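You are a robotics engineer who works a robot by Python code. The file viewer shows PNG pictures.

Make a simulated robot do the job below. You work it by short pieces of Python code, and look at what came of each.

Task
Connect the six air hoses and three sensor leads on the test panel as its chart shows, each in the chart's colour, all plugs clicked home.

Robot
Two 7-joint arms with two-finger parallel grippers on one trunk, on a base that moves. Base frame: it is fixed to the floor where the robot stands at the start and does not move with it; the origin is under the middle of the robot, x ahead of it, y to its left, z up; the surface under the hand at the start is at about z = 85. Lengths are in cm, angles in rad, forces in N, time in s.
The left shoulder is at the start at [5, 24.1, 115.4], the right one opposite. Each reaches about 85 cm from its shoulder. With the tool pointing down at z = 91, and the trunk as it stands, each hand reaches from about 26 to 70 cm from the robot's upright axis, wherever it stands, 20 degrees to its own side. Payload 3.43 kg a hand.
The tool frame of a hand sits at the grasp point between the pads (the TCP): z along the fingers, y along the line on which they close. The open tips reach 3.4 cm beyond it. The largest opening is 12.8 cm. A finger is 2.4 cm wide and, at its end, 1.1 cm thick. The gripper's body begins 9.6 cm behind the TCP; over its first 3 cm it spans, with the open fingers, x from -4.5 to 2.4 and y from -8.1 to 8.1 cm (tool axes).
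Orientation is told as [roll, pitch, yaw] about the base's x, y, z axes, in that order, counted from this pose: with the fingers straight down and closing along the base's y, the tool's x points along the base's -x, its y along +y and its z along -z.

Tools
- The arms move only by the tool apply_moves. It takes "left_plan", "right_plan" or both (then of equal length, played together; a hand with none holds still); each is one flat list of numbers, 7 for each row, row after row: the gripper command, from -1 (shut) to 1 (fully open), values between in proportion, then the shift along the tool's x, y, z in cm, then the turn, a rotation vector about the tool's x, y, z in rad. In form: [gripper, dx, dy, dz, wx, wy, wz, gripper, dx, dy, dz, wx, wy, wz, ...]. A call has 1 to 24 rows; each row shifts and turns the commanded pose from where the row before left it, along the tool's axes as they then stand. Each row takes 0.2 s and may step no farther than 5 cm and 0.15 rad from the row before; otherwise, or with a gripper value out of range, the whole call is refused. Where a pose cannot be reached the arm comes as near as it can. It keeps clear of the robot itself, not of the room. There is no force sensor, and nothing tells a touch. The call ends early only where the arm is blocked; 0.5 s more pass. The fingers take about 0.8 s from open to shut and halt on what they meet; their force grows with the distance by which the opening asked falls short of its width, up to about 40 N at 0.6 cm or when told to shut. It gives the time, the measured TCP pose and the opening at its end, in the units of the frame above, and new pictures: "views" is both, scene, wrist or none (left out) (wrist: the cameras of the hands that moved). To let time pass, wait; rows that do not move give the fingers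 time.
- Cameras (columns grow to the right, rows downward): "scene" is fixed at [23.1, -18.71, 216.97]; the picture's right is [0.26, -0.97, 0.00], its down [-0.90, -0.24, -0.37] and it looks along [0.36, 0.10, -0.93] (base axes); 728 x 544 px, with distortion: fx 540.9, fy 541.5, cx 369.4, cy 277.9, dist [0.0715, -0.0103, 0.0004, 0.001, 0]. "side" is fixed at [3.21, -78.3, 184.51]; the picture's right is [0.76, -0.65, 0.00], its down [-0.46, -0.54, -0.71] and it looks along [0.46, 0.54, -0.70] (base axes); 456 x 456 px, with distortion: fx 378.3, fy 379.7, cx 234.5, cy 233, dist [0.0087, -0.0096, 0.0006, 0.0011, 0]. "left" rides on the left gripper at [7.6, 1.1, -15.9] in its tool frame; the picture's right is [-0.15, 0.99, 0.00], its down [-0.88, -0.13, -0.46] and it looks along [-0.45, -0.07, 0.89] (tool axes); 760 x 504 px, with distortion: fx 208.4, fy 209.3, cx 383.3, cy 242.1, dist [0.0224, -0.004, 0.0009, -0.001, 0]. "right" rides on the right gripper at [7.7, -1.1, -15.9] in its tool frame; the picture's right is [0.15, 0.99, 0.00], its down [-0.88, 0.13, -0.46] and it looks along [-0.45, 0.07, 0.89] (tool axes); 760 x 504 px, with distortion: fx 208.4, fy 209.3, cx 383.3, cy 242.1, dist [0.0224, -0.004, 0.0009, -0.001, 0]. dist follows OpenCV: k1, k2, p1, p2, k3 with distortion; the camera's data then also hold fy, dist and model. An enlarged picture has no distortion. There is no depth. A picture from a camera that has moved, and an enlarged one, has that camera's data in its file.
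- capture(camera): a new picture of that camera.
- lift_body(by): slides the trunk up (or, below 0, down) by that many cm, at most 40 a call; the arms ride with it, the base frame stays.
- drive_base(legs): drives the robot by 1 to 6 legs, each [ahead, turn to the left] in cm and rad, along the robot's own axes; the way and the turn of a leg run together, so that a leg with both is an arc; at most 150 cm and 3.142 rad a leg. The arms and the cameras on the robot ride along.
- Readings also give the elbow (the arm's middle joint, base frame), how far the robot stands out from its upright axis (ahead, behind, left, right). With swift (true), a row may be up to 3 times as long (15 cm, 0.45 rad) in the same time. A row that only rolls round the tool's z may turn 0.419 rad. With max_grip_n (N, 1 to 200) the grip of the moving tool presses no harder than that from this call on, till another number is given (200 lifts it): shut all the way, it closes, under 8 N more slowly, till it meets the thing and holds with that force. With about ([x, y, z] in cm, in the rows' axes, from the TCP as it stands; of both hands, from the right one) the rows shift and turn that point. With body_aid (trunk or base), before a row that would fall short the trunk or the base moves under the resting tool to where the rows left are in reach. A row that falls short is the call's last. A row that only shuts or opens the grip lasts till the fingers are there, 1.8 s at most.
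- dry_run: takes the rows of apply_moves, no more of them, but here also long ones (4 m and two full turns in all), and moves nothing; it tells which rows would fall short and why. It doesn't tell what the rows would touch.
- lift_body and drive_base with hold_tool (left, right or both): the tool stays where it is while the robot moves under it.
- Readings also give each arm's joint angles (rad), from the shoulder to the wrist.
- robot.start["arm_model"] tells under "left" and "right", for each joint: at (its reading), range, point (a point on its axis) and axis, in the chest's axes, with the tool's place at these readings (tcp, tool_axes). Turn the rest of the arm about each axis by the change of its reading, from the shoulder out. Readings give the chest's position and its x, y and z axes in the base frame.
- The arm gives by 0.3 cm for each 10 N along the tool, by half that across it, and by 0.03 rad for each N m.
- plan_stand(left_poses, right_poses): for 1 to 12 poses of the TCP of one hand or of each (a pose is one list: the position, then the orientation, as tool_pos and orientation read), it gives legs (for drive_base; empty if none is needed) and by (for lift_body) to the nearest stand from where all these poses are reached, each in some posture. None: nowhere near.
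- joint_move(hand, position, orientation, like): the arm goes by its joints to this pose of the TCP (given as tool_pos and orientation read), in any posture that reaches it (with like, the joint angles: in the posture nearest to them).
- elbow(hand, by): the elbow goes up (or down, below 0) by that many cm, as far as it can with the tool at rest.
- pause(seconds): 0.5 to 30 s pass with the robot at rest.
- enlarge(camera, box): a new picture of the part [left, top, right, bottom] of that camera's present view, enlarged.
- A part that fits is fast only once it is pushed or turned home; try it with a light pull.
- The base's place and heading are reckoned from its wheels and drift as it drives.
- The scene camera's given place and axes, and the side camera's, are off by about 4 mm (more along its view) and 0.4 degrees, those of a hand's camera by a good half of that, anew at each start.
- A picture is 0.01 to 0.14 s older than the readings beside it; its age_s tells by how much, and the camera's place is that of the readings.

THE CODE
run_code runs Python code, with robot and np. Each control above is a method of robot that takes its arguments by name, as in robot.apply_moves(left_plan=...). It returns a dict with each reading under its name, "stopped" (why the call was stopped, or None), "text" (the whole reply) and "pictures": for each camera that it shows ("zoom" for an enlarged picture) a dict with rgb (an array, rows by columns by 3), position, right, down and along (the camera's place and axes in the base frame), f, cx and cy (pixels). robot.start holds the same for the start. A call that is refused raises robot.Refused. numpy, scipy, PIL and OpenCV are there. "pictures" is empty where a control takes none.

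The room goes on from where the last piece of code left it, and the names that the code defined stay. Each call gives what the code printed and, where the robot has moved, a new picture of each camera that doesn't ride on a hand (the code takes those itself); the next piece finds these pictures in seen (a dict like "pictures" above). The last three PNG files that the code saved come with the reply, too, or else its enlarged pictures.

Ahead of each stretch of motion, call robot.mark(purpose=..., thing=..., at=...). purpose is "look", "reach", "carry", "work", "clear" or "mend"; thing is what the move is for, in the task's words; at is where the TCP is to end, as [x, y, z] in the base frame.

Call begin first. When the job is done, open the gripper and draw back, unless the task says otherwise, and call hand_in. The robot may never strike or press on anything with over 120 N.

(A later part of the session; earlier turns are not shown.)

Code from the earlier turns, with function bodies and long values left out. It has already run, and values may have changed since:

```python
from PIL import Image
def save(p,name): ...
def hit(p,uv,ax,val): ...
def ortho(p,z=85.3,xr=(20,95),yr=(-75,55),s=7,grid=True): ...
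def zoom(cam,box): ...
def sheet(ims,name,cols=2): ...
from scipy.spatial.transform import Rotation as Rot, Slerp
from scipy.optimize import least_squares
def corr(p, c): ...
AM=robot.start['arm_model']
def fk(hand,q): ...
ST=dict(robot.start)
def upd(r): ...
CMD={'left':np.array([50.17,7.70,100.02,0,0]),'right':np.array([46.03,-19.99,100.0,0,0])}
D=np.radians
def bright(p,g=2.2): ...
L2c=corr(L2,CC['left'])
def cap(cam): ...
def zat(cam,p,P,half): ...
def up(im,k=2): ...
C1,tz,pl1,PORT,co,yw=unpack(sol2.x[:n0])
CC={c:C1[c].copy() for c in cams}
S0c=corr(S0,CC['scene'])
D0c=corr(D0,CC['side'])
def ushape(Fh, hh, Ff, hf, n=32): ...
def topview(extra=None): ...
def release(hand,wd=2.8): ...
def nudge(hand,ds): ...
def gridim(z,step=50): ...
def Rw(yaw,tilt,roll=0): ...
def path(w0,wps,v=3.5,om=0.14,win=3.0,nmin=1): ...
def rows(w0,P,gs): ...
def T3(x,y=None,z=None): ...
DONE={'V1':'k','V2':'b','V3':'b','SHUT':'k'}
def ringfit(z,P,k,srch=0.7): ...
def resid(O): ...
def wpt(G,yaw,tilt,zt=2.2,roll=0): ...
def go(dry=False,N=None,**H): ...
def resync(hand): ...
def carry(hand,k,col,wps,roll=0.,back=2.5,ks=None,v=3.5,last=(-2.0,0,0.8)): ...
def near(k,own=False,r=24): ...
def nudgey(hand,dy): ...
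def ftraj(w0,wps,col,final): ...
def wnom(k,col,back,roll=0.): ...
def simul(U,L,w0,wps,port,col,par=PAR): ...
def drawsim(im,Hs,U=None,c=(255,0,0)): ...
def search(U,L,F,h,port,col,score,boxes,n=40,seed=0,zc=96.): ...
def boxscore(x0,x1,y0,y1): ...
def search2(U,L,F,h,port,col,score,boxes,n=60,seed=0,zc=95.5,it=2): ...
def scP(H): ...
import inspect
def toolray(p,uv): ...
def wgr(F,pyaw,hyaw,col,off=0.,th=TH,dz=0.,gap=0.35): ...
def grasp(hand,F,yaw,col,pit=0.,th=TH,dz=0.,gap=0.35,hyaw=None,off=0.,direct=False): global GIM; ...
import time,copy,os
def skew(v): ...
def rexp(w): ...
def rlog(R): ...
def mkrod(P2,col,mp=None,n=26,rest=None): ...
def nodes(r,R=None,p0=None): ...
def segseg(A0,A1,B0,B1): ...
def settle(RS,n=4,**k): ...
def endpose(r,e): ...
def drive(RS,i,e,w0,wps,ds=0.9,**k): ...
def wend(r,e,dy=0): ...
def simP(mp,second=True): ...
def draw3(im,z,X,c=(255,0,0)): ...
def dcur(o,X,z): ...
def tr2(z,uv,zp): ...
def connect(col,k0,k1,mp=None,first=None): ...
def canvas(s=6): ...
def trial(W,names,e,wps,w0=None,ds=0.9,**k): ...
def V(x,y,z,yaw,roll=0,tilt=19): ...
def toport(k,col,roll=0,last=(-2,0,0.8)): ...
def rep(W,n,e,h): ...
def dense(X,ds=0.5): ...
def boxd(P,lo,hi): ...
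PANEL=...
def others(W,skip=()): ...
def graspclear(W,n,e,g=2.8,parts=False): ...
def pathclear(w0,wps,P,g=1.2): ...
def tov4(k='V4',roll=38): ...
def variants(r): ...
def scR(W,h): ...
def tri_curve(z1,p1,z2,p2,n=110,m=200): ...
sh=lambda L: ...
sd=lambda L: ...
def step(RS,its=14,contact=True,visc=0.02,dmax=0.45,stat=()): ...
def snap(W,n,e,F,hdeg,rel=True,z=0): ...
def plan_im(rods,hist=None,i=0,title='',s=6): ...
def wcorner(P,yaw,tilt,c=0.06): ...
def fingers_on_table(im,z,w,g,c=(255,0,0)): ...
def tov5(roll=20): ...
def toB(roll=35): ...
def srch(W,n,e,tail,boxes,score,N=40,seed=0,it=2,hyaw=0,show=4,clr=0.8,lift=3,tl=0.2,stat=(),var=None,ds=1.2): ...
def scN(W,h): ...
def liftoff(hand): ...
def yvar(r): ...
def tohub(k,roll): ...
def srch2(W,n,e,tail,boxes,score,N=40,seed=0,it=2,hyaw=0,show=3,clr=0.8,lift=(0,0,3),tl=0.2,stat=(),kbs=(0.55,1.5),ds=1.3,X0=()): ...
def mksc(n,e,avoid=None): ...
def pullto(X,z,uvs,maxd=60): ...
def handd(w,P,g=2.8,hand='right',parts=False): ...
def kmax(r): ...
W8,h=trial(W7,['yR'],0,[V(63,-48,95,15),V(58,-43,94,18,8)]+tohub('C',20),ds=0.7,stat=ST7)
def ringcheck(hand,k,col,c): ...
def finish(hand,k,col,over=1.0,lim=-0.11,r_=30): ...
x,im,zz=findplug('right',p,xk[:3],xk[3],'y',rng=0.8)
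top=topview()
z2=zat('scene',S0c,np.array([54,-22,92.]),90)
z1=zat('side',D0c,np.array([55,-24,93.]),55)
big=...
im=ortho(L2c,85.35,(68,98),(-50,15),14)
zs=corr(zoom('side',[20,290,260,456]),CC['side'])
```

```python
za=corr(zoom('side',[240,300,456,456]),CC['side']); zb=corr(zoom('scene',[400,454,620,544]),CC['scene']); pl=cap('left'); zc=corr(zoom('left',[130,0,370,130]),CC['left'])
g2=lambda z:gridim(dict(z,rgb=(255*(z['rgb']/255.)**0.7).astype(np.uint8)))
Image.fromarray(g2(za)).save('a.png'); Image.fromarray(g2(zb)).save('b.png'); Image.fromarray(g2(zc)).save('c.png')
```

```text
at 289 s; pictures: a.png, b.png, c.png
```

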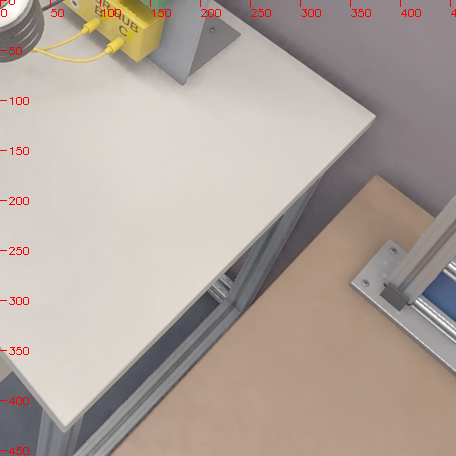

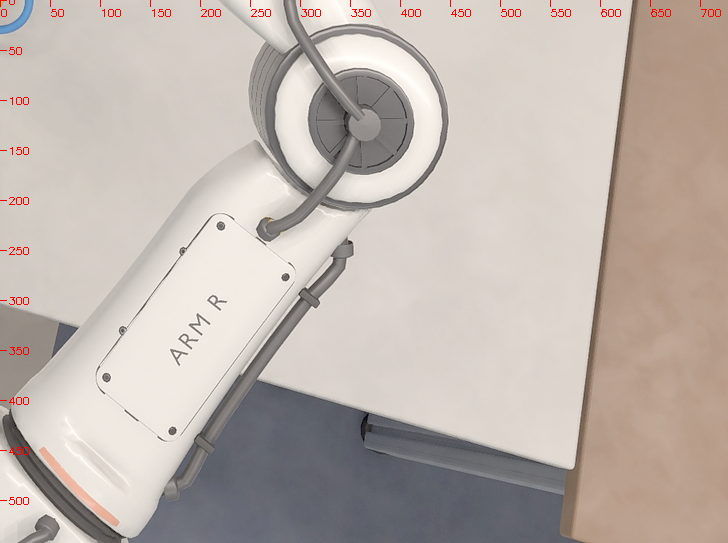

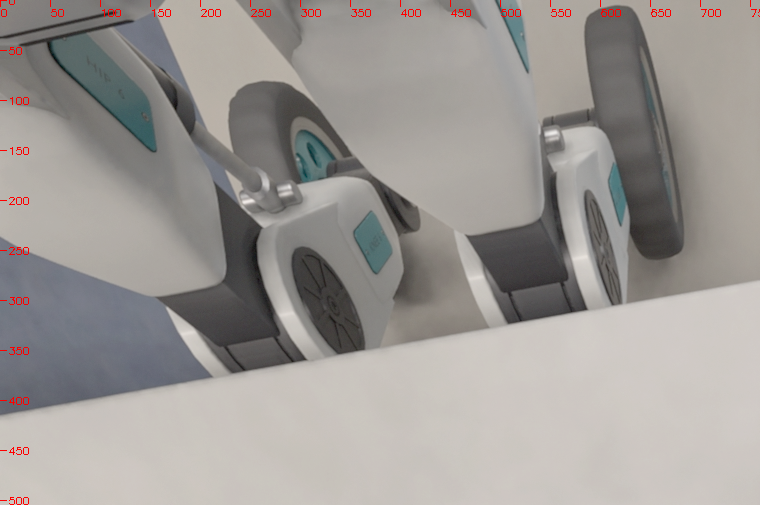

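```python
for uv in [(362,425),(366,415),(366,448)]: print('leg foot',hit(zb,uv,2,0),hit(zb,uv,2,3))
print('leg',hit(za,(43,425),0,29.5),hit(za,(83,420),1,-62),hit(za,(62,440),1,-62))
for uv in [(588,20),(635,8),(683,245),(640,255),(670,140)]: print('left wheel',np.round(hit(zc,uv,2,13),1))
for uv in [(283,415),(192,450),(262,392)]: print('right wheel',np.round(hit(zs,uv,2,15),1))
for uv in [(185,257),(72,330),(0,215)]: print('pelvis',[np.round(hit(zs,uv,2,z),1) for z in (72,78)])
BOARD=np.array([[x,y,z] for (x,y) in [(73.3,-41.5),(74.3,-41.5),(73.3,-39),(76,-39.5),(78.3,-39.5),(78.3,-37.5),(78.3,-35.5),(76,-35.5),(74.3,-33),(74.3,-30),(74.3,-27)] for z in np.arange(85.5,140,0.8)])
WALLP=np.array([[93.4,y,z] for y in np.arange(-75,-15,0.8) for z in np.arange(84,135,0.8)])
def Rz(a): return Rot.from_euler('z',a).as_matrix()
def tobase(w,b):  # world pose -> robot frame with chest at the origin (z kept)
    v=w.copy(); v[:3]=Rz(-b[2])@(w[:3]-[b[0],b[1],0]); v[3]-=b[2]; return v
def ik6(w,b,q0,cz=115.4,ez=-2):
    v=tobase(w,b); rg=np.array(AM['right']['range']); R=Rw(*v[3:]); q0=np.array(q0)
    def f(q):
        p,Rq,pts=fk('right',q); return np.r_[p+[0,0,cz]-v[:3],20*Rot.from_matrix(R.T@Rq).as_rotvec(),0.05*(q-q0),0.02*(pts[3][2]-ez)]
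    s=least_squares(f,np.clip(q0,rg[:,0]+.03,rg[:,1]-.03),bounds=(rg[:,0]+.02,rg[:,1]-.02)); pts=(fk('right',s.x)[2]+[0,0,cz])@Rz(b[2]).T+[b[0],b[1],0]; return s.x,np.linalg.norm(s.fun[:6]),pts
def segd(a,b,P): u=b-a; t=np.clip((P-a)@u/(u@u),0,1); return np.linalg.norm(P-a-t[:,None]*u,axis=1).min()
def armd(pts,P): return min(segd(pts[1],pts[3],P)-5.5,segd(pts[3],pts[5],P)-4.6,np.linalg.norm(P-pts[5],axis=1).min()-7.5,np.linalg.norm(P-pts[3],axis=1).min()-7)
q0=[1.5,1.6,-1.6,0.7,1.6,-1.0,0.3]
for b in ((7,-40,D(90)),(7,-45,D(90)),(7,-45,D(78)),(7,-50,D(90))):
    for hd,ti in ((90,45),(90,58),(80,58),(72,62)):
        w=wcorner((86,-31),D(hd),D(ti),0.05); q,e,pts=ik6(w,b,q0); print(b[:2],round(np.degrees(b[2])),hd,ti,'err',round(e,2),'q',np.round(q,2),'elb',np.round(pts[3]),'arm cl',round(armd(pts,BOARD),1),round(armd(pts,WALLP),1),'hand',round(handd(w,BOARD,2.5),1),round(handd(w,WALLP,2.5),1))
```

```text
leg foot [ 27.75 -69.21   0.  ] [ 27.69 -68.51   3.  ]
leg foot [ 28.85 -69.47   0.  ] [ 28.76 -68.76   3.  ]
leg foot [ 25.62 -70.01   0.  ] [ 25.58 -69.3    3.  ]
leg [ 29.5  -58.06  64.57] [ 32.42 -62.    70.77] [ 28.62 -62.    71.55]
left wheel [-5.1 17.1 13. ]
left wheel [-5.2 22.3 13. ]
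left wheel [14.5 22.8 13. ]
left wheel [14.7 17.4 13. ]
left wheel [ 5.2 23.5 13. ]
right wheel [ 13.9 -23.8  15. ]
right wheel [ -4.1 -17.1  15. ]
right wheel [ 12.9 -17.   15. ]
pelvis [array([ 11. , -11.6,  72. ]), array([ 10.6, -15.1,  78. ])]
pelvis [array([ -8., -11.,  72.]), array([ -7.4, -14.6,  78. ])]
pelvis [array([-9.8, 16.2, 72. ]), array([-9.1, 11.2, 78. ])]
(7, -40) 90 90 45 err 0.0 q [ 1.7   2.22 -1.96  0.81  2.53 -1.28 -1.64] elb [ 57. -52. 112.] arm cl 4.2 -0.1 hand 1.3 1.0
(7, -40) 90 90 58 err 0.0 q [ 1.85  2.17 -2.18  0.56  2.84 -1.43 -1.87] elb [ 58. -50. 110.] arm cl 5.8 -0.1 hand 1.4 1.0
(7, -40) 90 80 58 err 0.0 q [ 1.72  2.36 -2.07  0.95  2.84 -1.1  -1.75] elb [ 54. -55. 111.] arm cl 6.4 3.8 hand -0.3 2.7
(7, -40) 90 72 62 err 0.0 q [ 1.75  2.49 -2.05  1.13  2.84 -0.91 -1.71] elb [ 51. -58. 110.] arm cl 5.0 7.1 hand -0.5 4.3
(7, -45) 90 90 45 err 0.0 q [ 1.7   2.18 -1.95  0.91  2.5  -1.18 -1.55] elb [ 58. -56. 113.] arm cl 4.9 -0.1 hand 1.3 1.0
(7, -45) 90 90 58 err 0.0 q [ 1.81  2.17 -2.15  0.73  2.84 -1.27 -1.81] elb [ 58. -55. 110.] arm cl 8.0 -0.1 hand 1.4 1.0
(7, -45) 90 80 58 err 0.0 q [ 1.71  2.32 -2.07  1.06  2.84 -0.97 -1.69] elb [ 55. -59. 112.] arm cl 6.4 3.8 hand -0.3 2.7
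(7, -45) 90 72 62 err 0.0 q [ 1.74  2.44 -2.06  1.23  2.84 -0.78 -1.66] elb [ 53. -62. 111.] arm cl 5.0 7.1 hand -0.5 4.3
(7, -45) 78 90 45 err 0.0 q [ 1.77  1.92 -2.03  1.    2.48 -1.08 -1.45] elb [ 59. -60. 113.] arm cl 4.9 -0.1 hand 1.3 1.0
(7, -45) 78 90 58 err 0.0 q [ 1.9   1.94 -2.27  0.87  2.84 -1.13 -1.75] elb [ 59. -60. 111.] arm cl 8.3 -0.1 hand 1.4 1.0
(7, -45) 78 80 58 err 0.0 q [ 1.74  2.06 -2.13  1.16  2.84 -0.83 -1.63] elb [ 57. -63. 112.] arm cl 6.4 3.8 hand -0.3 2.7
(7, -45) 78 72 62 err 0.0 q [ 1.79  2.17 -2.14  1.32  2.84 -0.64 -1.61] elb [ 54. -66. 111.] arm cl 5.0 7.1 hand -0.5 4.3
(7, -50) 90 90 45 err 0.0 q [ 1.71  2.11 -1.96  0.96  2.48 -1.1  -1.46] elb [ 59. -59. 113.] arm cl 4.9 -0.1 hand 1.3 1.0
(7, -50) 90 90 58 err 0.0 q [ 1.81  2.12 -2.16  0.83  2.84 -1.15 -1.75] elb [ 58. -59. 111.] arm cl 8.3 -0.1 hand 1.4 1.0
(7, -50) 90 80 58 err 0.0 q [ 1.7   2.25 -2.08  1.12  2.84 -0.85 -1.64] elb [ 56. -63. 112.] arm cl 6.4 3.8 hand -0.3 2.7
(7, -50) 90 72 62 err 0.0 q [ 1.75  2.37 -2.08  1.29  2.84 -0.65 -1.61] elb [ 54. -65. 111.] arm cl 5.0 7.1 hand -0.5 4.3
at 289 s; pictures: none, as the robot has not moved
```

```python
for uv in [(296,315),(285,285),(228,225)]: print('knee',[np.round(hit(zs,uv,2,z),1) for z in (34,42)])
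b0=np.array([6.98,0.08,0.]); b1=np.array([7.,-40,D(84)])
def frombase(v,b): w=v.copy(); w[:3]=Rz(b[2])@v[:3]+[b[0],b[1],0]; w[3]+=b[2]; return w
eq=lambda w,b:frombase(tobase(w,b),b0)
def drylong(W,start=None):
    W=np.array(W); return robot.dry_run(right_plan=rows(CMD['right'] if start is None else start,W,np.zeros(len(W))))['text']
P_=np.vstack([BOARD,PANEL,others(W8)])
for cp in (V(36,-45,114,-5,0,30),V(30,-48,114,-10,0,25),V(40,-40,115,0,0,30)):
    c1=frombase(tobase(cp,b0),b1); wg=wcorner((85.85,-31),D(90),D(42),0.05); print('after drive',np.round(c1[:3],1),np.degrees(c1[3]))
    side=[V(58,-40,112,78,0,30),V(70,-52,108,82,0,36),V(84,-49,100,90,0,42),wg+T3(0,-5,6),wg]
    back=[wg+T3(0,-5,10),V(85,-48,106,88,0,42),V(79,-53,110,65,0,38),V(68,-52,109,25,0,35)]
    W=[liftoff('right')[0],V(52,-25,113,0,0,22),cp]+[eq(w,b1) for w in side+back]; print(drylong(W))
    q=ST['right_joint angles']
    for w in [c1]+side+back:
        q,e,pts=ik6(w,b1,q); print('  ',np.round(w[:3]),'e',round(e,1),np.round(q,2),'elb',np.round(pts[3]),'arm',round(armd(pts,P_),1),'hand',round(handd(w,np.vstack([P_,WALLP])),1))
    break
```

```text
knee [array([ 25.2, -15.7,  34. ]), array([ 24., -19.,  42.])]
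knee [array([27. , -8.8, 34. ]), array([ 25.8, -12.5,  42. ])]
knee [array([24.9, 11.5, 34. ]), array([23.8,  6.8, 42. ])]
after drive [ 54.9 -15.9 114. ] 79.00000000000001
right hand would fall short: row 4, 5, 6, 12 (row 4: joint 2, 6 at its end (1 is at the shoulder); short by 2.7 cm and 0.0 rad; another posture of the arm reaches the last pose; with body_aid the robot looks for a place from which the rows are in reach)
   [ 55. -16. 114.] e 0.0 [ 2.06  1.84 -1.14  2.24  1.79 -1.89  0.5 ] elb [ 61. -47. 113.] arm 5.3 hand 10.1
   [ 58. -40. 112.] e 3.3 [ 1.86  2.55 -0.81  2.13  2.05 -1.99 -0.16] elb [ 47. -64. 110.] arm 10.1 hand 6.7
   [ 70. -52. 108.] e 4.1 [ 1.75  2.55 -1.01  1.3   1.87 -1.99 -1.06] elb [ 48. -64. 112.] arm 15.2 hand 7.9
   [ 84. -49. 100.] e 0.0 [ 1.73  2.23 -1.26  0.64  1.9  -1.82 -1.59] elb [ 55. -58. 113.] arm 15.4 hand 3.0
   [ 86. -37.  94.] e 0.0 [ 1.7   2.19 -1.66  0.9   2.23 -1.43 -1.46] elb [ 56. -57. 113.] arm 8.1 hand 1.2
   [ 86. -32.  88.] e 0.0 [ 1.68  2.11 -1.93  0.94  2.45 -1.19 -1.53] elb [ 57. -55. 113.] arm 4.0 hand 1.1
   [ 86. -37.  98.] e 0.0 [ 1.68  2.19 -1.5   0.91  2.14 -1.52 -1.38] elb [ 56. -57. 114.] arm 8.1 hand 1.2
   [ 85. -48. 106.] e 0.0 [ 1.7   2.13 -0.87  0.57  1.61 -1.96 -1.49] elb [ 57. -55. 115.] arm 13.5 hand 2.2
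   [ 79. -53. 110.] e 0.0 [ 1.74  2.55 -0.96  1.24  1.77 -1.81 -0.89] elb [ 48. -64. 112.] arm 17.2 hand 8.5
   [ 68. -52. 109.] e 7.2 [ 2.    2.55 -0.88  1.89  1.35 -1.99  0.1 ] elb [ 48. -62. 106.] arm 9.3 hand 7.9
at 289 s; pictures: scene, side
```

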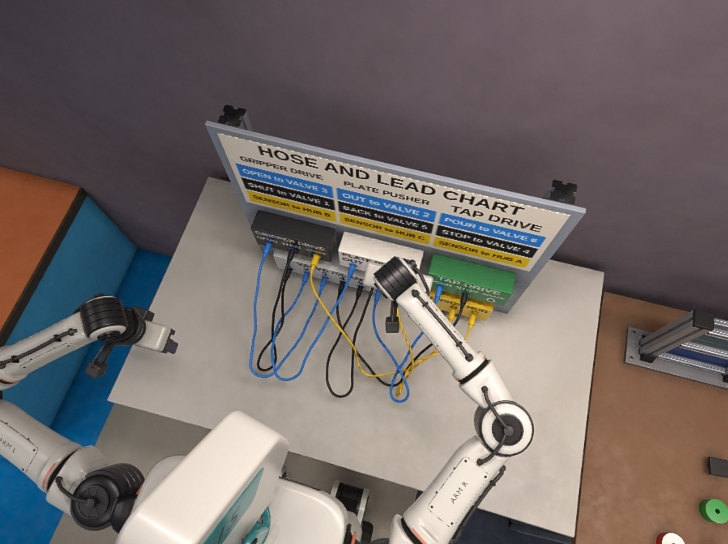

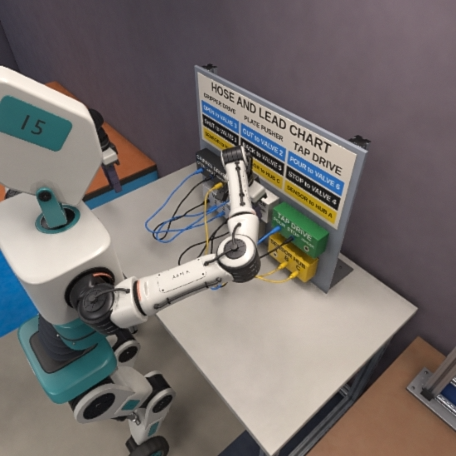

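```python
RG=np.array(AM['right']['range'])
def margin(q): return np.min(np.r_[q-RG[:,0],RG[:,1]-q][[0,1,2,4,5,6,7,8,9,10,11,12,13]])
wg=wcorner((85.85,-31),D(90),D(40),0.05)
for b in ((7,-33,62),(7,-36,62),(7,-33,55),(9,-33,55),(9,-33,45)):
    b=np.array([b[0],b[1],D(b[2])]); q=[1.7,1.9,-1.3,1.2,1.9,-1.6,-0.6]; print(b[:2],round(np.degrees(b[2])))
    for w in [V(64,-44,110,62,0,30),V(76,-51,104,80,0,38),V(85,-46,98,90,0,40),wg,wg+T3(0,-4,10),V(85,-47,105,88,0,38),V(79,-52,108,60,0,34),V(68,-52,107,20,0,32)]:
        q,e,pts=ik6(w,b,q); print('  ',np.round(w[:3]),'e',round(e,1),np.round(q,2),'m',round(margin(q),2),'arm',round(armd(pts,P_),1),'hand',round(handd(w,np.vstack([P_,WALLP])),1))
```

```text
[  7. -33.] 62
   [ 64. -44. 110.] e 0.0 [ 1.71  2.44 -1.04  2.06  1.96 -1.66 -0.28] m 0.13 arm 12.2 hand 5.2
   [ 76. -51. 104.] e 0.0 [ 1.72  2.24 -1.33  1.34  2.02 -1.64 -1.13] m 0.33 arm 16.3 hand 6.1
   [ 85. -46.  98.] e 0.0 [ 1.88  1.82 -1.64  0.73  2.05 -1.65 -1.52] m 0.36 arm 14.1 hand 2.0
   [ 86. -32.  89.] e 0.0 [ 1.86  1.66 -2.17  0.92  2.47 -1.16 -1.49] m 0.39 arm 3.5 hand 1.1
   [ 86. -36.  99.] e 0.0 [ 2.    1.75 -1.79  0.92  2.07 -1.5  -1.3 ] m 0.51 arm 6.6 hand 1.2
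   [ 85. -47. 105.] e 0.0 [ 2.13  1.75 -1.39  0.71  1.62 -1.9  -1.38] m 0.11 arm 13.5 hand 2.1
   [ 79. -52. 108.] e 0.0 [ 1.76  2.19 -1.17  1.39  1.77 -1.66 -0.71] m 0.35 arm 14.5 hand 7.7
   [ 68. -52. 107.] e 0.0 [ 1.85  2.55 -1.14  2.15  1.53 -1.66  0.26] m 0.02 arm 15.1 hand 8.0
[  7. -36.] 62
   [ 64. -44. 110.] e 0.0 [ 1.72  2.37 -1.04  2.11  1.93 -1.64 -0.17] m 0.2 arm 12.2 hand 5.2
   [ 76. -51. 104.] e 0.0 [ 1.72  2.23 -1.34  1.42  2.02 -1.59 -1.05] m 0.34 arm 16.3 hand 6.1
   [ 85. -46.  98.] e 0.0 [ 1.86  1.82 -1.66  0.84  2.08 -1.58 -1.44] m 0.42 arm 14.9 hand 2.0
   [ 86. -32.  89.] e 0.0 [ 1.73  1.61 -2.08  0.95  2.5  -1.1  -1.45] m 0.36 arm 3.5 hand 1.1
   [ 86. -36.  99.] e 0.0 [ 2.    1.72 -1.83  0.97  2.09 -1.44 -1.25] m 0.57 arm 6.6 hand 1.2
   [ 85. -47. 105.] e 0.0 [ 2.1   1.76 -1.45  0.82  1.72 -1.83 -1.29] m 0.18 arm 15.0 hand 2.1
   [ 79. -52. 108.] e 0.0 [ 1.76  2.17 -1.19  1.46  1.78 -1.62 -0.63] m 0.39 arm 14.5 hand 7.7
   [ 68. -52. 107.] e 0.0 [ 1.69  2.55 -1.14  2.2   1.58 -1.52  0.38] m 0.02 arm 15.1 hand 8.0
[  7. -33.] 55
   [ 64. -44. 110.] e 0.0 [ 1.74  2.22 -1.09  2.07  1.91 -1.65 -0.19] m 0.34 arm 12.2 hand 5.2
   [ 76. -51. 104.] e 0.0 [ 1.76  2.07 -1.38  1.37  2.01 -1.6  -1.07] m 0.41 arm 16.3 hand 6.1
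   [ 85. -46.  98.] e 0.0 [ 1.92  1.64 -1.82  0.73  2.18 -1.58 -1.5 ] m 0.43 arm 14.9 hand 2.0
   [ 86. -32.  89.] e 0.0 [ 1.43  1.44 -1.77  0.86  2.51 -1.14 -1.48] m 0.35 arm 3.5 hand 1.1
   [ 86. -36.  99.] e 0.0 [ 1.53  1.54 -1.48  0.88  2.21 -1.42 -1.32] m 0.59 arm 6.6 hand 1.2
   [ 85. -47. 105.] e 0.0 [ 1.88  1.61 -1.43  0.71  1.89 -1.76 -1.36] m 0.24 arm 14.8 hand 2.1
   [ 79. -52. 108.] e 0.0 [ 1.8   2.02 -1.24  1.41  1.76 -1.62 -0.66] m 0.38 arm 14.5 hand 7.7
   [ 68. -52. 107.] e 0.0 [ 1.7   2.4  -1.17  2.17  1.57 -1.51  0.36] m 0.16 arm 15.1 hand 8.0
[  9. -33.] 55
   [ 64. -44. 110.] e 0.0 [ 1.73  2.27 -1.06  2.14  1.95 -1.64 -0.17] m 0.29 arm 12.2 hand 5.2
   [ 76. -51. 104.] e 0.0 [ 1.74  2.14 -1.37  1.46  2.03 -1.58 -1.04] m 0.43 arm 16.3 hand 6.1
   [ 85. -46.  98.] e 0.0 [ 1.92  1.75 -1.76  0.92  2.12 -1.55 -1.42] m 0.45 arm 14.9 hand 2.0
   [ 86. -32.  89.] e 0.0 [ 1.52  1.53 -1.85  1.02  2.47 -1.08 -1.42] m 0.39 arm 3.5 hand 1.1
   [ 86. -36.  99.] e 0.0 [ 1.91  1.63 -1.83  1.04  2.17 -1.38 -1.25] m 0.62 arm 6.6 hand 1.2
   [ 85. -47. 105.] e 0.0 [ 2.18  1.71 -1.65  0.9   1.83 -1.78 -1.26] m 0.23 arm 15.0 hand 2.1
   [ 79. -52. 108.] e 0.0 [ 1.79  2.08 -1.23  1.5   1.79 -1.61 -0.62] m 0.39 arm 14.5 hand 7.7
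   [ 68. -52. 107.] e 0.0 [ 1.7   2.46 -1.14  2.23  1.6  -1.51  0.38] m 0.11 arm 15.1 hand 8.0
[  9. -33.] 45
   [ 64. -44. 110.] e 0.0 [ 1.84  1.96 -1.19  2.11  1.87 -1.63 -0.07] m 0.38 arm 12.2 hand 5.2
   [ 76. -51. 104.] e 0.0 [ 1.86  1.88 -1.51  1.45  2.01 -1.53 -0.98] m 0.47 arm 16.3 hand 6.1
   [ 85. -46.  98.] e 0.0 [ 1.36  1.45 -1.28  0.84  2.18 -1.5  -1.41] m 0.51 arm 14.9 hand 2.0
   [ 86. -32.  89.] e 0.0 [ 1.37  1.22 -1.61  0.87  2.36 -1.13 -1.37] m 0.5 arm 3.5 hand 1.1
   [ 86. -36.  99.] e 0.0 [ 1.37  1.31 -1.22  0.92  2.09 -1.41 -1.22] m 0.6 arm 6.6 hand 1.2
   [ 85. -47. 105.] e 0.0 [ 1.23  1.39 -0.72  0.82  1.82 -1.74 -1.25] m 0.27 arm 15.0 hand 2.1
   [ 79. -52. 108.] e 0.0 [ 1.83  1.83 -1.34  1.49  1.8  -1.54 -0.56] m 0.47 arm 14.5 hand 7.7
   [ 68. -52. 107.] e 0.0 [ 1.76  2.13 -1.22  2.22  1.52 -1.54  0.5 ] m 0.29 arm 15.1 hand 8.0
at 289 s; pictures: none, as the robot has not moved
```

```python
src=inspect.getsource(step).replace("            if it>0:\n","            if r.get('cm'):\n                j,pp,RR=r['cm']; g[off[i]+j]+=KP*(X[off[i]+j]-pp); hd[off[i]+j]+=KP; gw[j]+=KR*rlog(R[j]@RR.T); Ls[j,j]+=KR\n            if it>0:\n").replace("(X[:,0]<74)","(X[:,0]<73.4)"); SRC_STEP=src; exec(src)
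def drivemid(RS,j,w0,wps,ds=0.7,**k):
    r=RS[0]; X=nodes(r); R0=Rw(*w0[3:]); pt=R0.T@(X[j]-w0[:3]); Rt=R0.T@r['R'][j]; hist=[]
    for w in path(w0,wps,ds,0.05*ds,2.2*3.5/ds):
        R=Rw(*w[3:]); r['cm']=(j,w[:3]+R@pt,R@Rt); step(RS,**k); hist.append([nodes(q) for q in RS])
    settle(RS,3,**k); hist.append([nodes(q) for q in RS]); return hist
UH,LH=ushape([80.5,-3.2],D(101),[76.3,-4.3],D(101)); rH=mkrod(UH,'y'); settle([rH],2); XH=nodes(rH); print(np.round(XH[9:17,:2],1).tolist())
POST=[np.array([(x_,y_,z_) for z_ in np.arange(85,112,2.)]) for x_,y_ in ((77.9,-35.9),(77.9,-39.1),(74,-41.1),(76,-35.9))]
jH=10; wg=wcorner((XH[jH,0]+XH[jH+1,0])/2*np.array([1,0])+[0,(XH[jH,1]+XH[jH+1,1])/2],D(90),D(40),0.05); print(wg)
out_=[wg+T3(0,-3,9),V(85,-46,105,88,0,38),V(80,-53,109,62,0,34),V(68,-53,107,20,0,32)]
lay=[V(56,-52,100,5,0,34),V(43,-52,88.7,0,0,34)]
pics=[]
for kb in (0.8,1.2):
    RS=[copy.deepcopy(rH)]; RS[0]['k']*=kb; h1=drivemid(RS,jH,wg,out_,stat=POST); X=nodes(RS[0]); print('held',np.round(X[[0,-1]],1).tolist(),'xmax',max(q[0][:,0].max() for q in h1).round(1),'post',min(np.linalg.norm(dense(q[0])[:,None,:2]-np.array([[78.3,-35.5],[78.3,-39.5],[74.3,-41.5]])[None],axis=2).min() for q in h1).round(1))
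    for q in h1[::6]: print('    ',np.round(q[0][[0,jH,-1]],1).tolist())
    r=RS[0]; h2=drivemid(RS,jH,out_[-1],lay); r['cm']=None; settle(RS,8); print('laid',endpose(r,0),endpose(r,1)); pics.append(plan_im([r],h1+h2,0,''))
sheet(pics,'a.png',2)
```

```text
[[85.6, -24.0], [86.1, -26.2], [86.4, -28.5], [85.8, -30.7], [84.0, -32.0], [81.8, -31.6], [80.4, -29.9], [79.8, -27.7]]
[ 86.22 -28.63  88.53   1.57   0.7    0.  ]
held [[81.6, -43.0, 85.7], [81.2, -37.3, 85.6]] xmax 86.4 post 0.1
     [[80.5, -3.2, 85.7], [86.1, -26.2, 85.3], [76.3, -4.3, 85.7]]
     [[80.6, -3.7, 85.7], [86.1, -26.7, 86.8], [76.3, -4.4, 85.7]]
     [[81.0, -5.2, 85.5], [86.1, -27.9, 90.2], [76.5, -5.7, 85.7]]
     [[81.5, -8.0, 85.6], [86.0, -29.7, 93.7], [77.0, -8.3, 85.6]]
     [[82.1, -12.0, 85.6], [85.8, -32.8, 96.1], [77.6, -12.1, 85.5]]
     [[82.5, -16.8, 85.6], [85.5, -36.5, 98.0], [78.1, -16.3, 85.5]]
     [[82.6, -21.8, 85.7], [85.2, -40.2, 99.9], [78.4, -20.8, 85.5]]
     [[82.7, -27.0, 85.7], [84.5, -43.8, 101.7], [78.6, -25.1, 85.6]]
     [[83.1, -32.3, 85.7], [83.1, -47.1, 103.5], [78.9, -28.8, 85.6]]
     [[83.6, -37.4, 85.8], [81.1, -50.0, 104.8], [79.5, -32.1, 85.6]]
     [[83.4, -39.8, 85.8], [78.4, -51.3, 105.0], [79.9, -33.5, 85.6]]
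     [[83.1, -40.6, 85.7], [75.3, -51.6, 104.5], [80.5, -34.1, 85.6]]
     [[82.4, -41.8, 85.7], [72.2, -51.9, 103.9], [81.4, -35.8, 85.6]]
     [[81.8, -42.8, 85.7], [70.2, -52.2, 103.5], [81.3, -36.9, 85.6]]
laid (array([ 68.33, -47.19,  85.7 ]), np.float64(9.081384611619137), np.float64(2.3976936048791324)) (array([ 67.58, -41.74,  85.7 ]), np.float64(13.516137597046244), np.float64(2.3842856770166976))
held [[82.0, -43.7, 85.8], [81.1, -37.6, 85.6]] xmax 86.4 post 0.1
     [[80.5, -3.2, 85.7], [86.1, -26.2, 85.3], [76.3, -4.3, 85.7]]
     [[80.6, -3.7, 85.6], [86.1, -26.7, 86.8], [76.3, -4.4, 85.7]]
     [[81.0, -5.2, 85.6], [86.1, -27.9, 90.2], [76.6, -5.9, 85.6]]
     [[81.5, -8.0, 85.6], [86.0, -29.7, 93.7], [77.0, -8.5, 85.5]]
     [[82.0, -12.1, 85.6], [85.8, -32.8, 96.1], [77.4, -12.2, 85.5]]
     [[82.2, -16.8, 85.7], [85.5, -36.5, 98.0], [77.8, -16.6, 85.5]]
     [[82.2, -22.0, 85.7], [85.2, -40.2, 99.9], [78.0, -21.1, 85.6]]
     [[82.4, -27.2, 85.7], [84.5, -43.8, 101.7], [78.2, -25.4, 85.6]]
     [[83.3, -32.4, 85.8], [83.1, -47.1, 103.5], [79.0, -29.1, 85.6]]
     [[84.2, -36.2, 86.7], [81.1, -50.0, 104.8], [79.8, -32.6, 85.6]]
     [[84.2, -38.6, 86.7], [78.4, -51.3, 105.0], [80.3, -34.2, 85.6]]
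     [[83.5, -40.4, 86.1], [75.3, -51.6, 104.5], [80.9, -34.9, 85.6]]
     [[82.7, -42.3, 85.8], [72.2, -51.9, 103.9], [81.4, -36.3, 85.6]]
     [[82.2, -43.4, 85.8], [70.2, -52.2, 103.5], [81.2, -37.4, 85.6]]
laid (array([ 68.33, -47.24,  85.7 ]), np.float64(8.950580134691029), np.float64(2.3499721270207927)) (array([ 67.25, -41.52,  85.7 ]), np.float64(13.062203623206308), np.float64(2.34122342906668))
at 289 s; pictures: a.png
```

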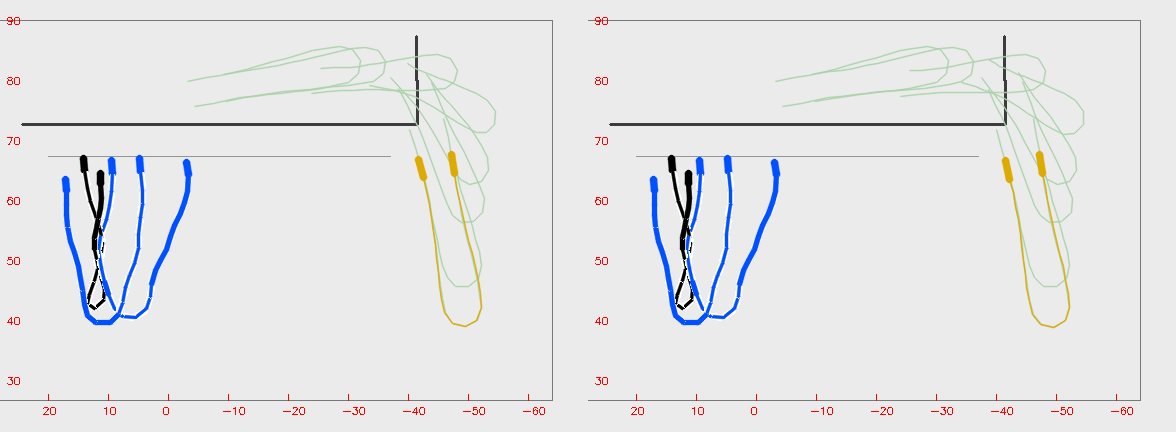

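```python
b1=np.array([8.,-33,D(55)]); states=[np.array([7,0,D(a)]) for a in range(0,93,6)]+[np.array([7+0.035*s,-s,D(92)]) for s in range(0,34,3)]+[np.array([8,-33,D(a)]) for a in range(92,54,-6)]
HOSE=others(W8); HOSE=HOSE[HOSE[:,2]>95]; PB=np.vstack([PANEL[PANEL[:,2]>99],BOARD])
for cp in (V(34,-44,112,0,0,22),V(36,-42,112,0,0,22),V(32,-46,112,0,-8,22),V(38,-38,112,0,0,20)):
    q=ST['right_joint angles']; q,e,pts=ik6(cp,b0,q); prel=(pts-[b0[0],b0[1],0]); cl=[]
    for b in states:
        w=frombase(tobase(cp,b0),b); pw_=prel@Rz(b[2]).T+[b[0],b[1],0]; cl.append((handd(w,PB),handd(w,HOSE),armd(pw_,PB),armd(pw_,HOSE)))
    c1=frombase(tobase(cp,b0),b1); wg=wcorner((85.85,-30),D(90),D(40),0.05)
    side=[V(66,-45,109,65,0,30),V(77,-51,104,80,0,37),V(85,-46,98,90,0,40),wg+T3(0,-4,5),wg]; back=[wg+T3(0,-3,9),V(85.5,-46,104,88,0,36),V(83,-57,108,60,0,27),V(74,-58,107,25,0,27)]
    print(np.round(cp[:3]),'e',round(e,1),np.round(q,2),'clear',np.round(np.min(cl,0),1),'c1',np.round(c1[:3]),drylong([liftoff('right')[0],V(54,-24,113,0,0,20),cp]+[eq(w,b1) for w in side+back]))
```

```text
[ 34. -44. 112.] e 0.0 [ 2.05  1.83 -1.18  2.24  1.87 -1.97  0.46] clear [ 4.8  4.7 -0.7  2.2] c1 [ 60. -36. 112.] every row is in reach
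[ 36. -42. 112.] e 0.0 [ 2.22  1.74 -1.36  2.25  1.85 -1.96  0.56] clear [ 5.3  4.8 -0.7  2.6] c1 [ 59. -33. 112.] every row is in reach
[ 32. -46. 112.] e 0.0 [ 1.91  1.9  -1.02  2.3   1.81 -1.99  0.37] clear [ 3.9  4.7 -0.1  2.6] c1 [ 60. -39. 112.] every row is in reach
[ 38. -38. 112.] e 0.0 [ 2.24  1.6  -1.43  2.27  1.87 -1.92  0.72] clear [7.5 5.7 1.  5.3] c1 [ 57. -29. 112.] every row is in reach
at 289 s; pictures: scene, side
```

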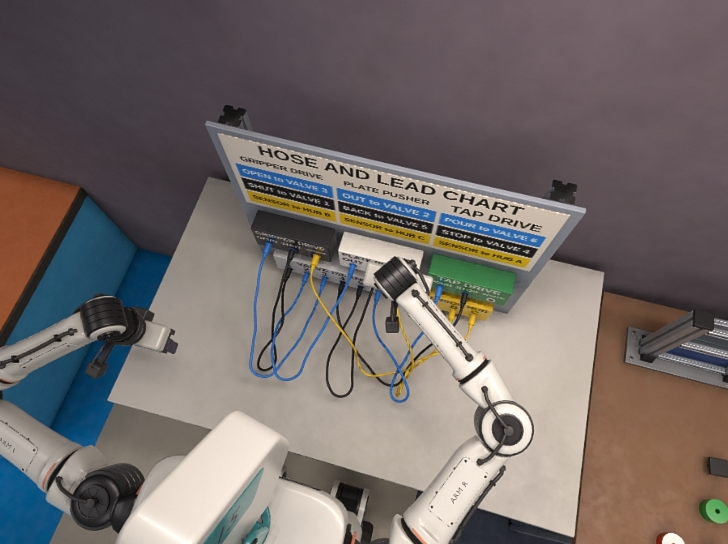

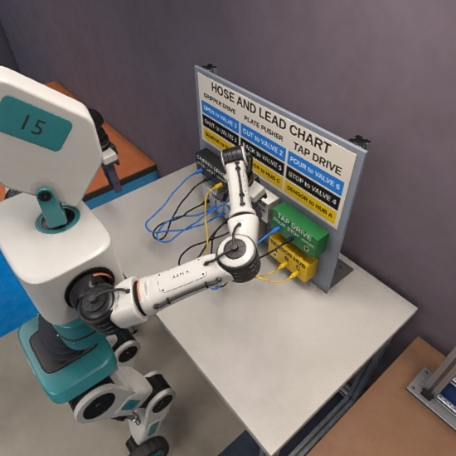

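```python
cp=V(50,-17,114,0,0,19); states=[np.array([7,0,D(a)]) for a in range(0,97,6)]+[np.array([7+0.105*s,-s,D(96)]) for s in range(0,27,3)]+[np.array([9.7-1.5*t,-26-7*t,D(96-41*t)]) for t in np.linspace(0,1,8)]
for ez in (0,5,9):
    q,e,pts=ik6(cp,b0,ST['right_joint angles'],ez=ez); prel=(pts-[b0[0],b0[1],0]); cl=[]
    for b in states:
        w=frombase(tobase(cp,b0),b); pw_=prel@Rz(b[2]).T+[b[0],b[1],0]; cl.append((handd(w,PB),handd(w,HOSE),armd(pw_,PB),armd(pw_,HOSE)))
    print(np.round(pts[3]),np.round(np.min(cl,0),1),np.round(frombase(tobase(cp,b0),b1),1))
side=[V(56,-30,113,58,0,24),V(67,-46,109,68,0,31),V(77,-51,104,80,0,37),V(85,-46,98,90,0,40),wg+T3(0,-4,5),wg]
print(drylong([liftoff('right')[0],cp]+[eq(w,b1) for w in side+back]))
```

```text
[ 36. -42. 121.] [11.8  8.9  6.5 10.7] [ 46.7  -7.6 114.    1.    0.3   0. ]
[ 36. -42. 121.] [11.8  8.9  6.5 10.7] [ 46.7  -7.6 114.    1.    0.3   0. ]
[ 34. -44. 125.] [11.8  8.9  6.5 13.8] [ 46.7  -7.6 114.    1.    0.3   0. ]
every row is in reach
at 289 s; pictures: scene, side
```

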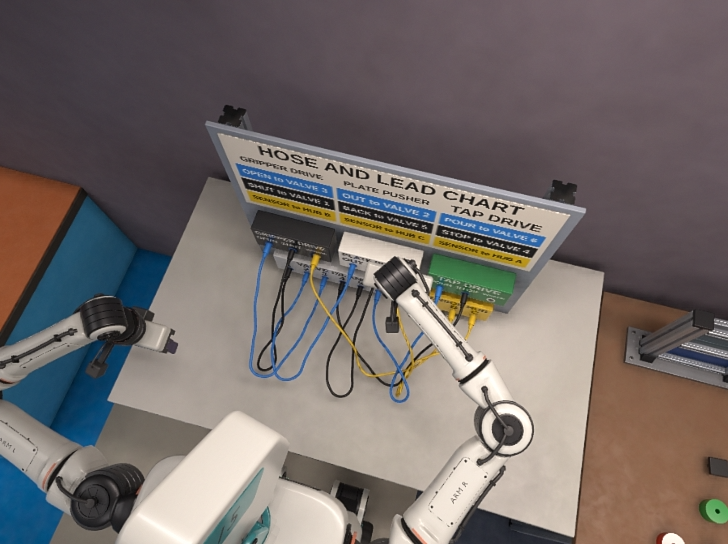

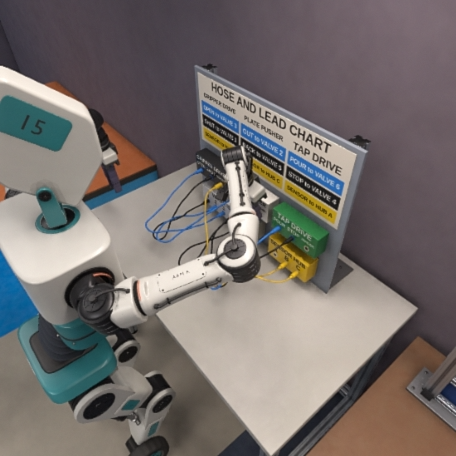

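```python
import inspect, time
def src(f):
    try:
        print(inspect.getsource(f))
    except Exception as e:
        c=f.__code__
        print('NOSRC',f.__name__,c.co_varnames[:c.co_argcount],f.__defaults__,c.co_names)
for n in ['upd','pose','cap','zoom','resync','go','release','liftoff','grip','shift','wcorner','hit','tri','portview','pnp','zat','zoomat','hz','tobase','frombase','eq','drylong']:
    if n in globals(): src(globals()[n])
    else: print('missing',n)
```

```text
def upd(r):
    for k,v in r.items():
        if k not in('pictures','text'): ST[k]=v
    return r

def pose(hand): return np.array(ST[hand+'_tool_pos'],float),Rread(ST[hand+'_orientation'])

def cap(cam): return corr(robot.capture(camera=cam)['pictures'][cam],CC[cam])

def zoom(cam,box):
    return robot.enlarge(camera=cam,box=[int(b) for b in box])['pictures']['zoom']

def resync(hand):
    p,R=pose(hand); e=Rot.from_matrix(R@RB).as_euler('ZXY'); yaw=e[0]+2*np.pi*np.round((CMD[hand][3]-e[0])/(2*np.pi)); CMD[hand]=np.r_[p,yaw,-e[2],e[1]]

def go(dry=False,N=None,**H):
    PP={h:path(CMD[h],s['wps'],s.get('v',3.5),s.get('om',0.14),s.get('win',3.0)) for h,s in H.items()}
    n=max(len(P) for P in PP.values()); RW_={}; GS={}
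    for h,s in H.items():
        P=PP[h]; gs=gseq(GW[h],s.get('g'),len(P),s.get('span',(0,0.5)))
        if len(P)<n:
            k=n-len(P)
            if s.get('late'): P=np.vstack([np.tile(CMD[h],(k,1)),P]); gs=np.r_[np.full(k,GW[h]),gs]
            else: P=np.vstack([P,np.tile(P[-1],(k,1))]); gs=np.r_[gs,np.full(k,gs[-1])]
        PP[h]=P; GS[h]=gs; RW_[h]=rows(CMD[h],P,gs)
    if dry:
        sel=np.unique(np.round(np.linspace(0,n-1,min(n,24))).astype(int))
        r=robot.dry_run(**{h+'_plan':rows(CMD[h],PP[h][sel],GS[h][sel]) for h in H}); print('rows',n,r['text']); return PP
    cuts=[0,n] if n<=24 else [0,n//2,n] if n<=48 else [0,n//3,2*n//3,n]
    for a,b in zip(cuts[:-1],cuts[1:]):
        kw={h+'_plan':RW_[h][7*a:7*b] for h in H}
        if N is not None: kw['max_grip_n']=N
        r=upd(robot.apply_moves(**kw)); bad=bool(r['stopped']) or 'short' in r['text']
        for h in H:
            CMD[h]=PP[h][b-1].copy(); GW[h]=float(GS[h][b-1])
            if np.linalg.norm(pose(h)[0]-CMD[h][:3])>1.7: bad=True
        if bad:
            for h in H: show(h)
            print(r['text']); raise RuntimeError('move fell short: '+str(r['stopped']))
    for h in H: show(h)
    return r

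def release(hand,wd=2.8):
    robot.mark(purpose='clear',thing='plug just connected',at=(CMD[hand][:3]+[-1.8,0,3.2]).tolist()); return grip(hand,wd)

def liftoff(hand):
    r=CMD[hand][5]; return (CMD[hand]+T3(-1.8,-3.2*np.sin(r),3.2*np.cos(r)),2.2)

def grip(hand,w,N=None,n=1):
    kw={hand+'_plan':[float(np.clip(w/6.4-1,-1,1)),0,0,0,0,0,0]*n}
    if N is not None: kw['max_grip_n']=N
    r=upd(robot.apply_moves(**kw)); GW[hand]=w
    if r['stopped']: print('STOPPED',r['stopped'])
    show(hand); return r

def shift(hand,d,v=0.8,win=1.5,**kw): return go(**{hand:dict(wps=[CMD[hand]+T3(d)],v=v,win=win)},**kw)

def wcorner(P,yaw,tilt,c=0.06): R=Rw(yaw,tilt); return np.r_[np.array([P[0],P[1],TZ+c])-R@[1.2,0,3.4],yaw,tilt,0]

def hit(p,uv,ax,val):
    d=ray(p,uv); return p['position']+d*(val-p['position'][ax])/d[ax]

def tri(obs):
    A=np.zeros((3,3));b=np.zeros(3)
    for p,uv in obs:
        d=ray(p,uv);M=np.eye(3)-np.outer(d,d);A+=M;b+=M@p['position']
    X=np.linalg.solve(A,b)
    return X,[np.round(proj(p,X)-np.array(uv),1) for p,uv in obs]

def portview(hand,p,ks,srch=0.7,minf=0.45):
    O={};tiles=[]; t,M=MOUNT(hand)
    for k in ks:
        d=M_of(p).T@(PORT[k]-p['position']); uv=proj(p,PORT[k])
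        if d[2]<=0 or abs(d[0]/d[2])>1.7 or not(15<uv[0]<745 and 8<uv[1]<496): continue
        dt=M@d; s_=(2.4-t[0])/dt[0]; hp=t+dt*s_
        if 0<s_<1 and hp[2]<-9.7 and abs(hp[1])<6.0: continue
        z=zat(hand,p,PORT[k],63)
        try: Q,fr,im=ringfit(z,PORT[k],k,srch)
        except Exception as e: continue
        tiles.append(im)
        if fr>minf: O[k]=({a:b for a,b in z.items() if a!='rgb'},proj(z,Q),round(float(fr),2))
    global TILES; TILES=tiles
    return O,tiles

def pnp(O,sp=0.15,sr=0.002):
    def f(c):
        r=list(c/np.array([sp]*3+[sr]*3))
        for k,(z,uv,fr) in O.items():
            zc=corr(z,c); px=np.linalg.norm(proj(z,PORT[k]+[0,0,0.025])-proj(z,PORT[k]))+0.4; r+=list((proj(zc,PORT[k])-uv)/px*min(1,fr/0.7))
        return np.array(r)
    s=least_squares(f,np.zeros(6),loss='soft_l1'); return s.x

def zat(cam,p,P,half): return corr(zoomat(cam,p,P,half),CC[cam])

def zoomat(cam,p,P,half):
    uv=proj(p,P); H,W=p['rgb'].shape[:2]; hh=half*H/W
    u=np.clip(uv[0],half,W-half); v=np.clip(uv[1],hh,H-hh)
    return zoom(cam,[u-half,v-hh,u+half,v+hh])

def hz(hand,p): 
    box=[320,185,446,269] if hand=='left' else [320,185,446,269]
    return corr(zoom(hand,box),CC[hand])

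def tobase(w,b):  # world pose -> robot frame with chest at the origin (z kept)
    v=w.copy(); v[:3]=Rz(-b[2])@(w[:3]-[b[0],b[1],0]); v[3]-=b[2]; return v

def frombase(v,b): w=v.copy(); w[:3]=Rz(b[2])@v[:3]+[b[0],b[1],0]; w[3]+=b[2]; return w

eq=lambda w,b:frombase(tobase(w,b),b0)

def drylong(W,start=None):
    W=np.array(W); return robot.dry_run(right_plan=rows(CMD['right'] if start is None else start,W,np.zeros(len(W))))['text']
at 289 s; pictures: none, as the robot has not moved
```

```python
print({k:v for k,v in ST.items() if k not in('arm_model','pictures','cameras') and len(str(v))<200})
S=cap('scene'); Dd=cap('side')
Image.fromarray(np.hstack([up(bright(S,1.2),1),np.pad(bright(Dd,1.2),((0,88),(0,0),(0,0)))])).save('a.png')
```

```text
{'stopped': None, 'time_s': 288.6, 'left_tool_pos': [40.22, 32.02, 104.08], 'left_orientation': [0.002, -0.083, -0.003], 'left_width': 3.04, 'left_joint angles': [1.782, 1.342, -1.325, 2.243, 1.831, -1.843, 0.935], 'left_elbow': [20.33, 53.91, 117.59], 'right_tool_pos': [65.18, -14.05, 106.97], 'right_orientation': [-0.002, -0.344, -0.003], 'right_width': 1.32, 'right_joint angles': [1.859, 0.501, -1.557, 1.443, 1.522, -1.553, 0.946], 'right_elbow': [38.94, -37.01, 123.36], 'trunk travel left (down, up)': [-32.4, 7.7], 'robot x, y, heading': [6.96, 0.2, 0.001], 'stands out': [60.6, 28.0, 60.3, 43.5], 'chest position': [6.9, -0.02, 115.33], 'chest axes': [[1.0, 0.0005, -0.0004], [-0.0005, 1.0, -0.0001], [0.0004, 0.0001, 1.0]], "left joints allow a turn about the tool's z of": [3.84, -2.094], "right joints allow a turn about the tool's z of": [2.094, -3.84], 'left hand out of reach, approached as far as the arm can': 'row 1 (row 1: joint 4 at its end (1 is at the shoulder); short by 0.5 cm and 0.0 rad)'}
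at 289 s; pictures: a.png
```

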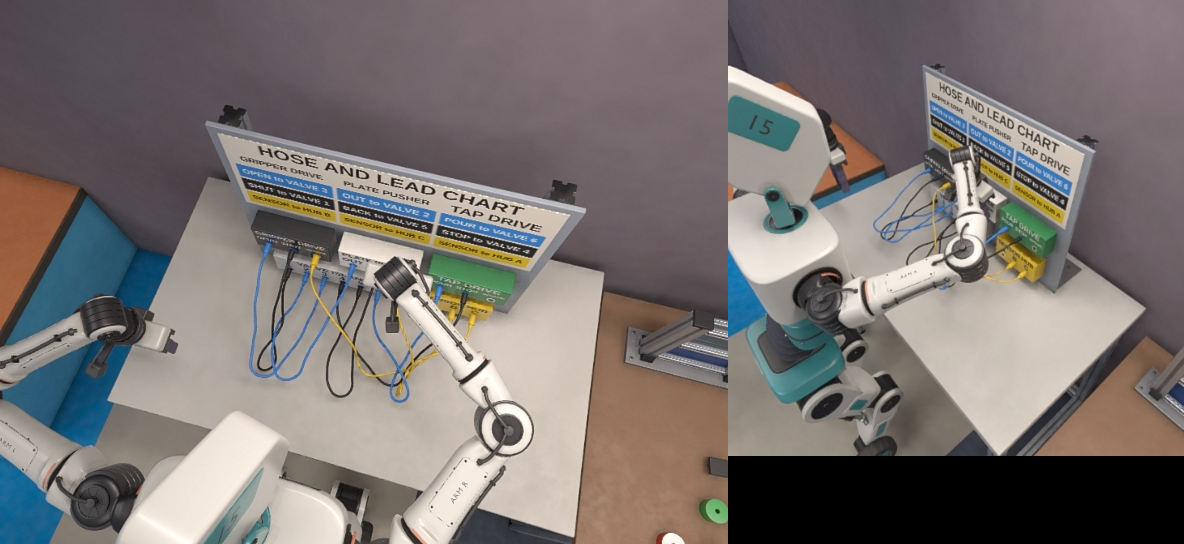

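```python
cp=V(50,-17,114,0,0,19)
release('right',2.8)
robot.mark(purpose='clear',thing='plug just connected',at=cp[:3].tolist())
r=go(right=dict(wps=[liftoff('right'),V(59,-15.5,113,0,0,19),cp],g=3.0,v=3.5,om=0.148,win=2.5))
print(ST['chest position'],ST['stands out'])
P_cp=cap('right'); save(P_cp,'a.png')
```

```text
right cmd [ 65.04 -14.42 106.98] [-0.23 19.19  0.  ] err [-0.01  0.07 -0.13] [-0.003, -0.002, 0.0] w 2.81 q [ 1.86  0.5  -1.56  1.44  1.53 -1.56  0.95] elb [38.98, -37.31, 123.24] t 289.4
right cmd [ 50. -17. 114.] [ 0. 19.  0.] err [-0.05  0.13 -0.07] [-0.004, -0.003, -0.002] w 3.02 q [ 2.06  0.75 -1.43  1.94  1.76 -1.76  1.23] elb [32.73, -43.66, 126.52] t 291.7
[6.75, 0.02, 115.14] [45.4, 28.0, 60.3, 50.0]
at 292 s; pictures: scene, side, a.png
```

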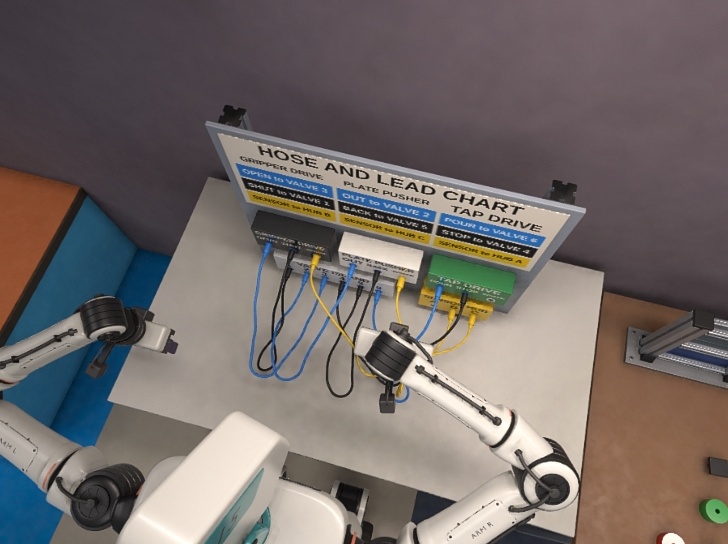

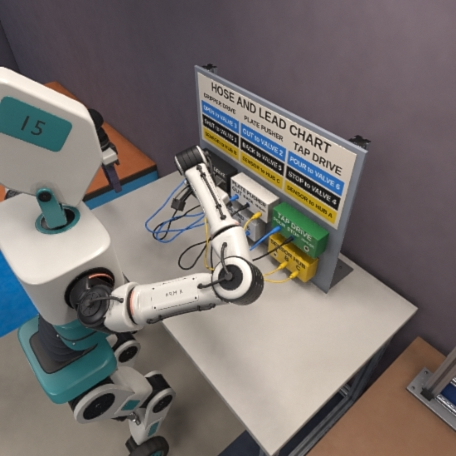

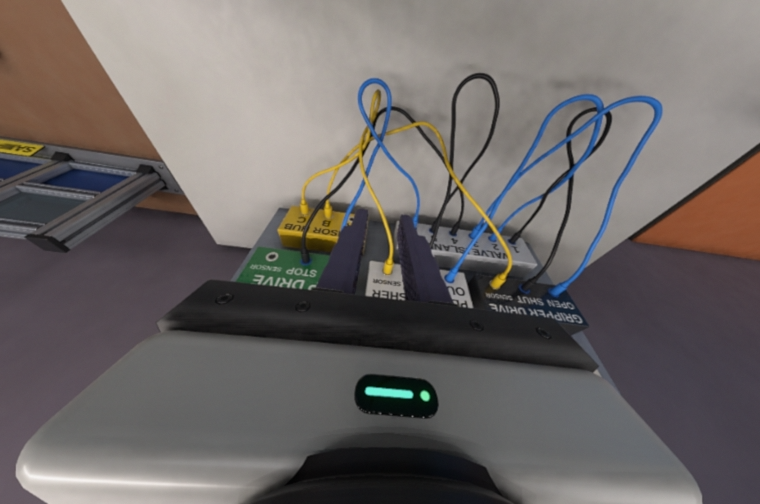

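```python
wg=wcorner((85.85,-30),D(90),D(40),0.05)
robot.mark(purpose='reach',thing='third yellow sensor lead, behind the panel',at=wg[:3].tolist())
r=upd(robot.drive_base(legs=[[0,D(96)],[-26,0],[-7,D(-41)]]))
print(r['stopped']); print(r['text'][:900])
```

```text
stopped in leg 2: the robot was blocked (the scanner: something stands in the base's way); the commanded pose is now the measured one
time_s: 301.4
left_tool_pos: [-26.5, 17.83, 104.07]
left_orientation: [0.004, -0.084, 1.648]
left_width: 3.04
left_joint angles: [1.782, 1.342, -1.321, 2.243, 1.833, -1.845, 0.935]
left_elbow: [-47.02, -3.25, 117.75]
right_tool_pos: [21.07, 31.74, 113.87]
right_orientation: [-0.006, -0.334, 1.657]
right_width: 3.02
right_joint angles: [2.056, 0.749, -1.428, 1.944, 1.766, -1.759, 1.215]
right_elbow: [49.5, 16.96, 126.98]
trunk travel left (down, up): [-32.3, 7.8]
robot x, y, heading: [7.86, -12.84, 1.654]
stands out: [45.4, 28.0, 60.3, 50.0]
chest position: [7.85, -12.73, 115.26]
chest axes: [[-0.0806, 0.9967, 0.0], [-0.9967, -0.0806, 0.0], [0.0, 0.0, 1.0]]
stopped in leg 2: the robot was blocked (the scanner: something stands in the base's way); the commanded pose is now the measured one
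at 301 s; pictures: scene, side
```

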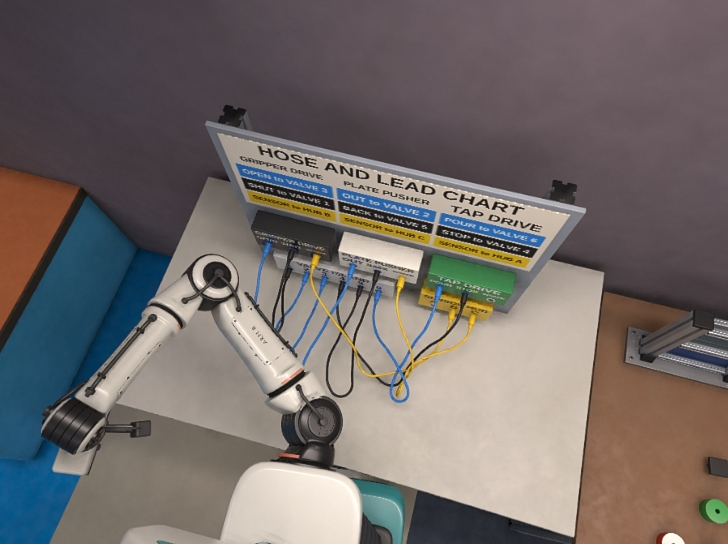

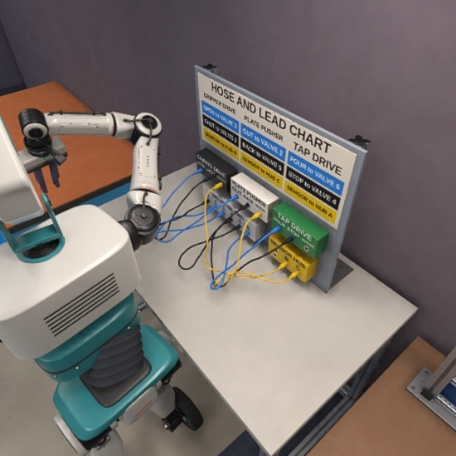

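```python
z1=zoom('scene',[330,420,520,544]); z2=zoom('side',[60,280,280,456]); z3=zoom('side',[230,300,456,456]); z4=zoom('scene',[450,420,640,544])
sheet([bright(z1,2.2),bright(z4,2.2)],'a.png',2); sheet([up(bright(z2,2.0),1),up(bright(z3,2.0),1)],'b.png',2)
print(z1['rgb'].shape,z2['rgb'].shape)
```

```text
(543, 728, 3) (456, 456, 3)
at 301 s; pictures: a.png, b.png
```

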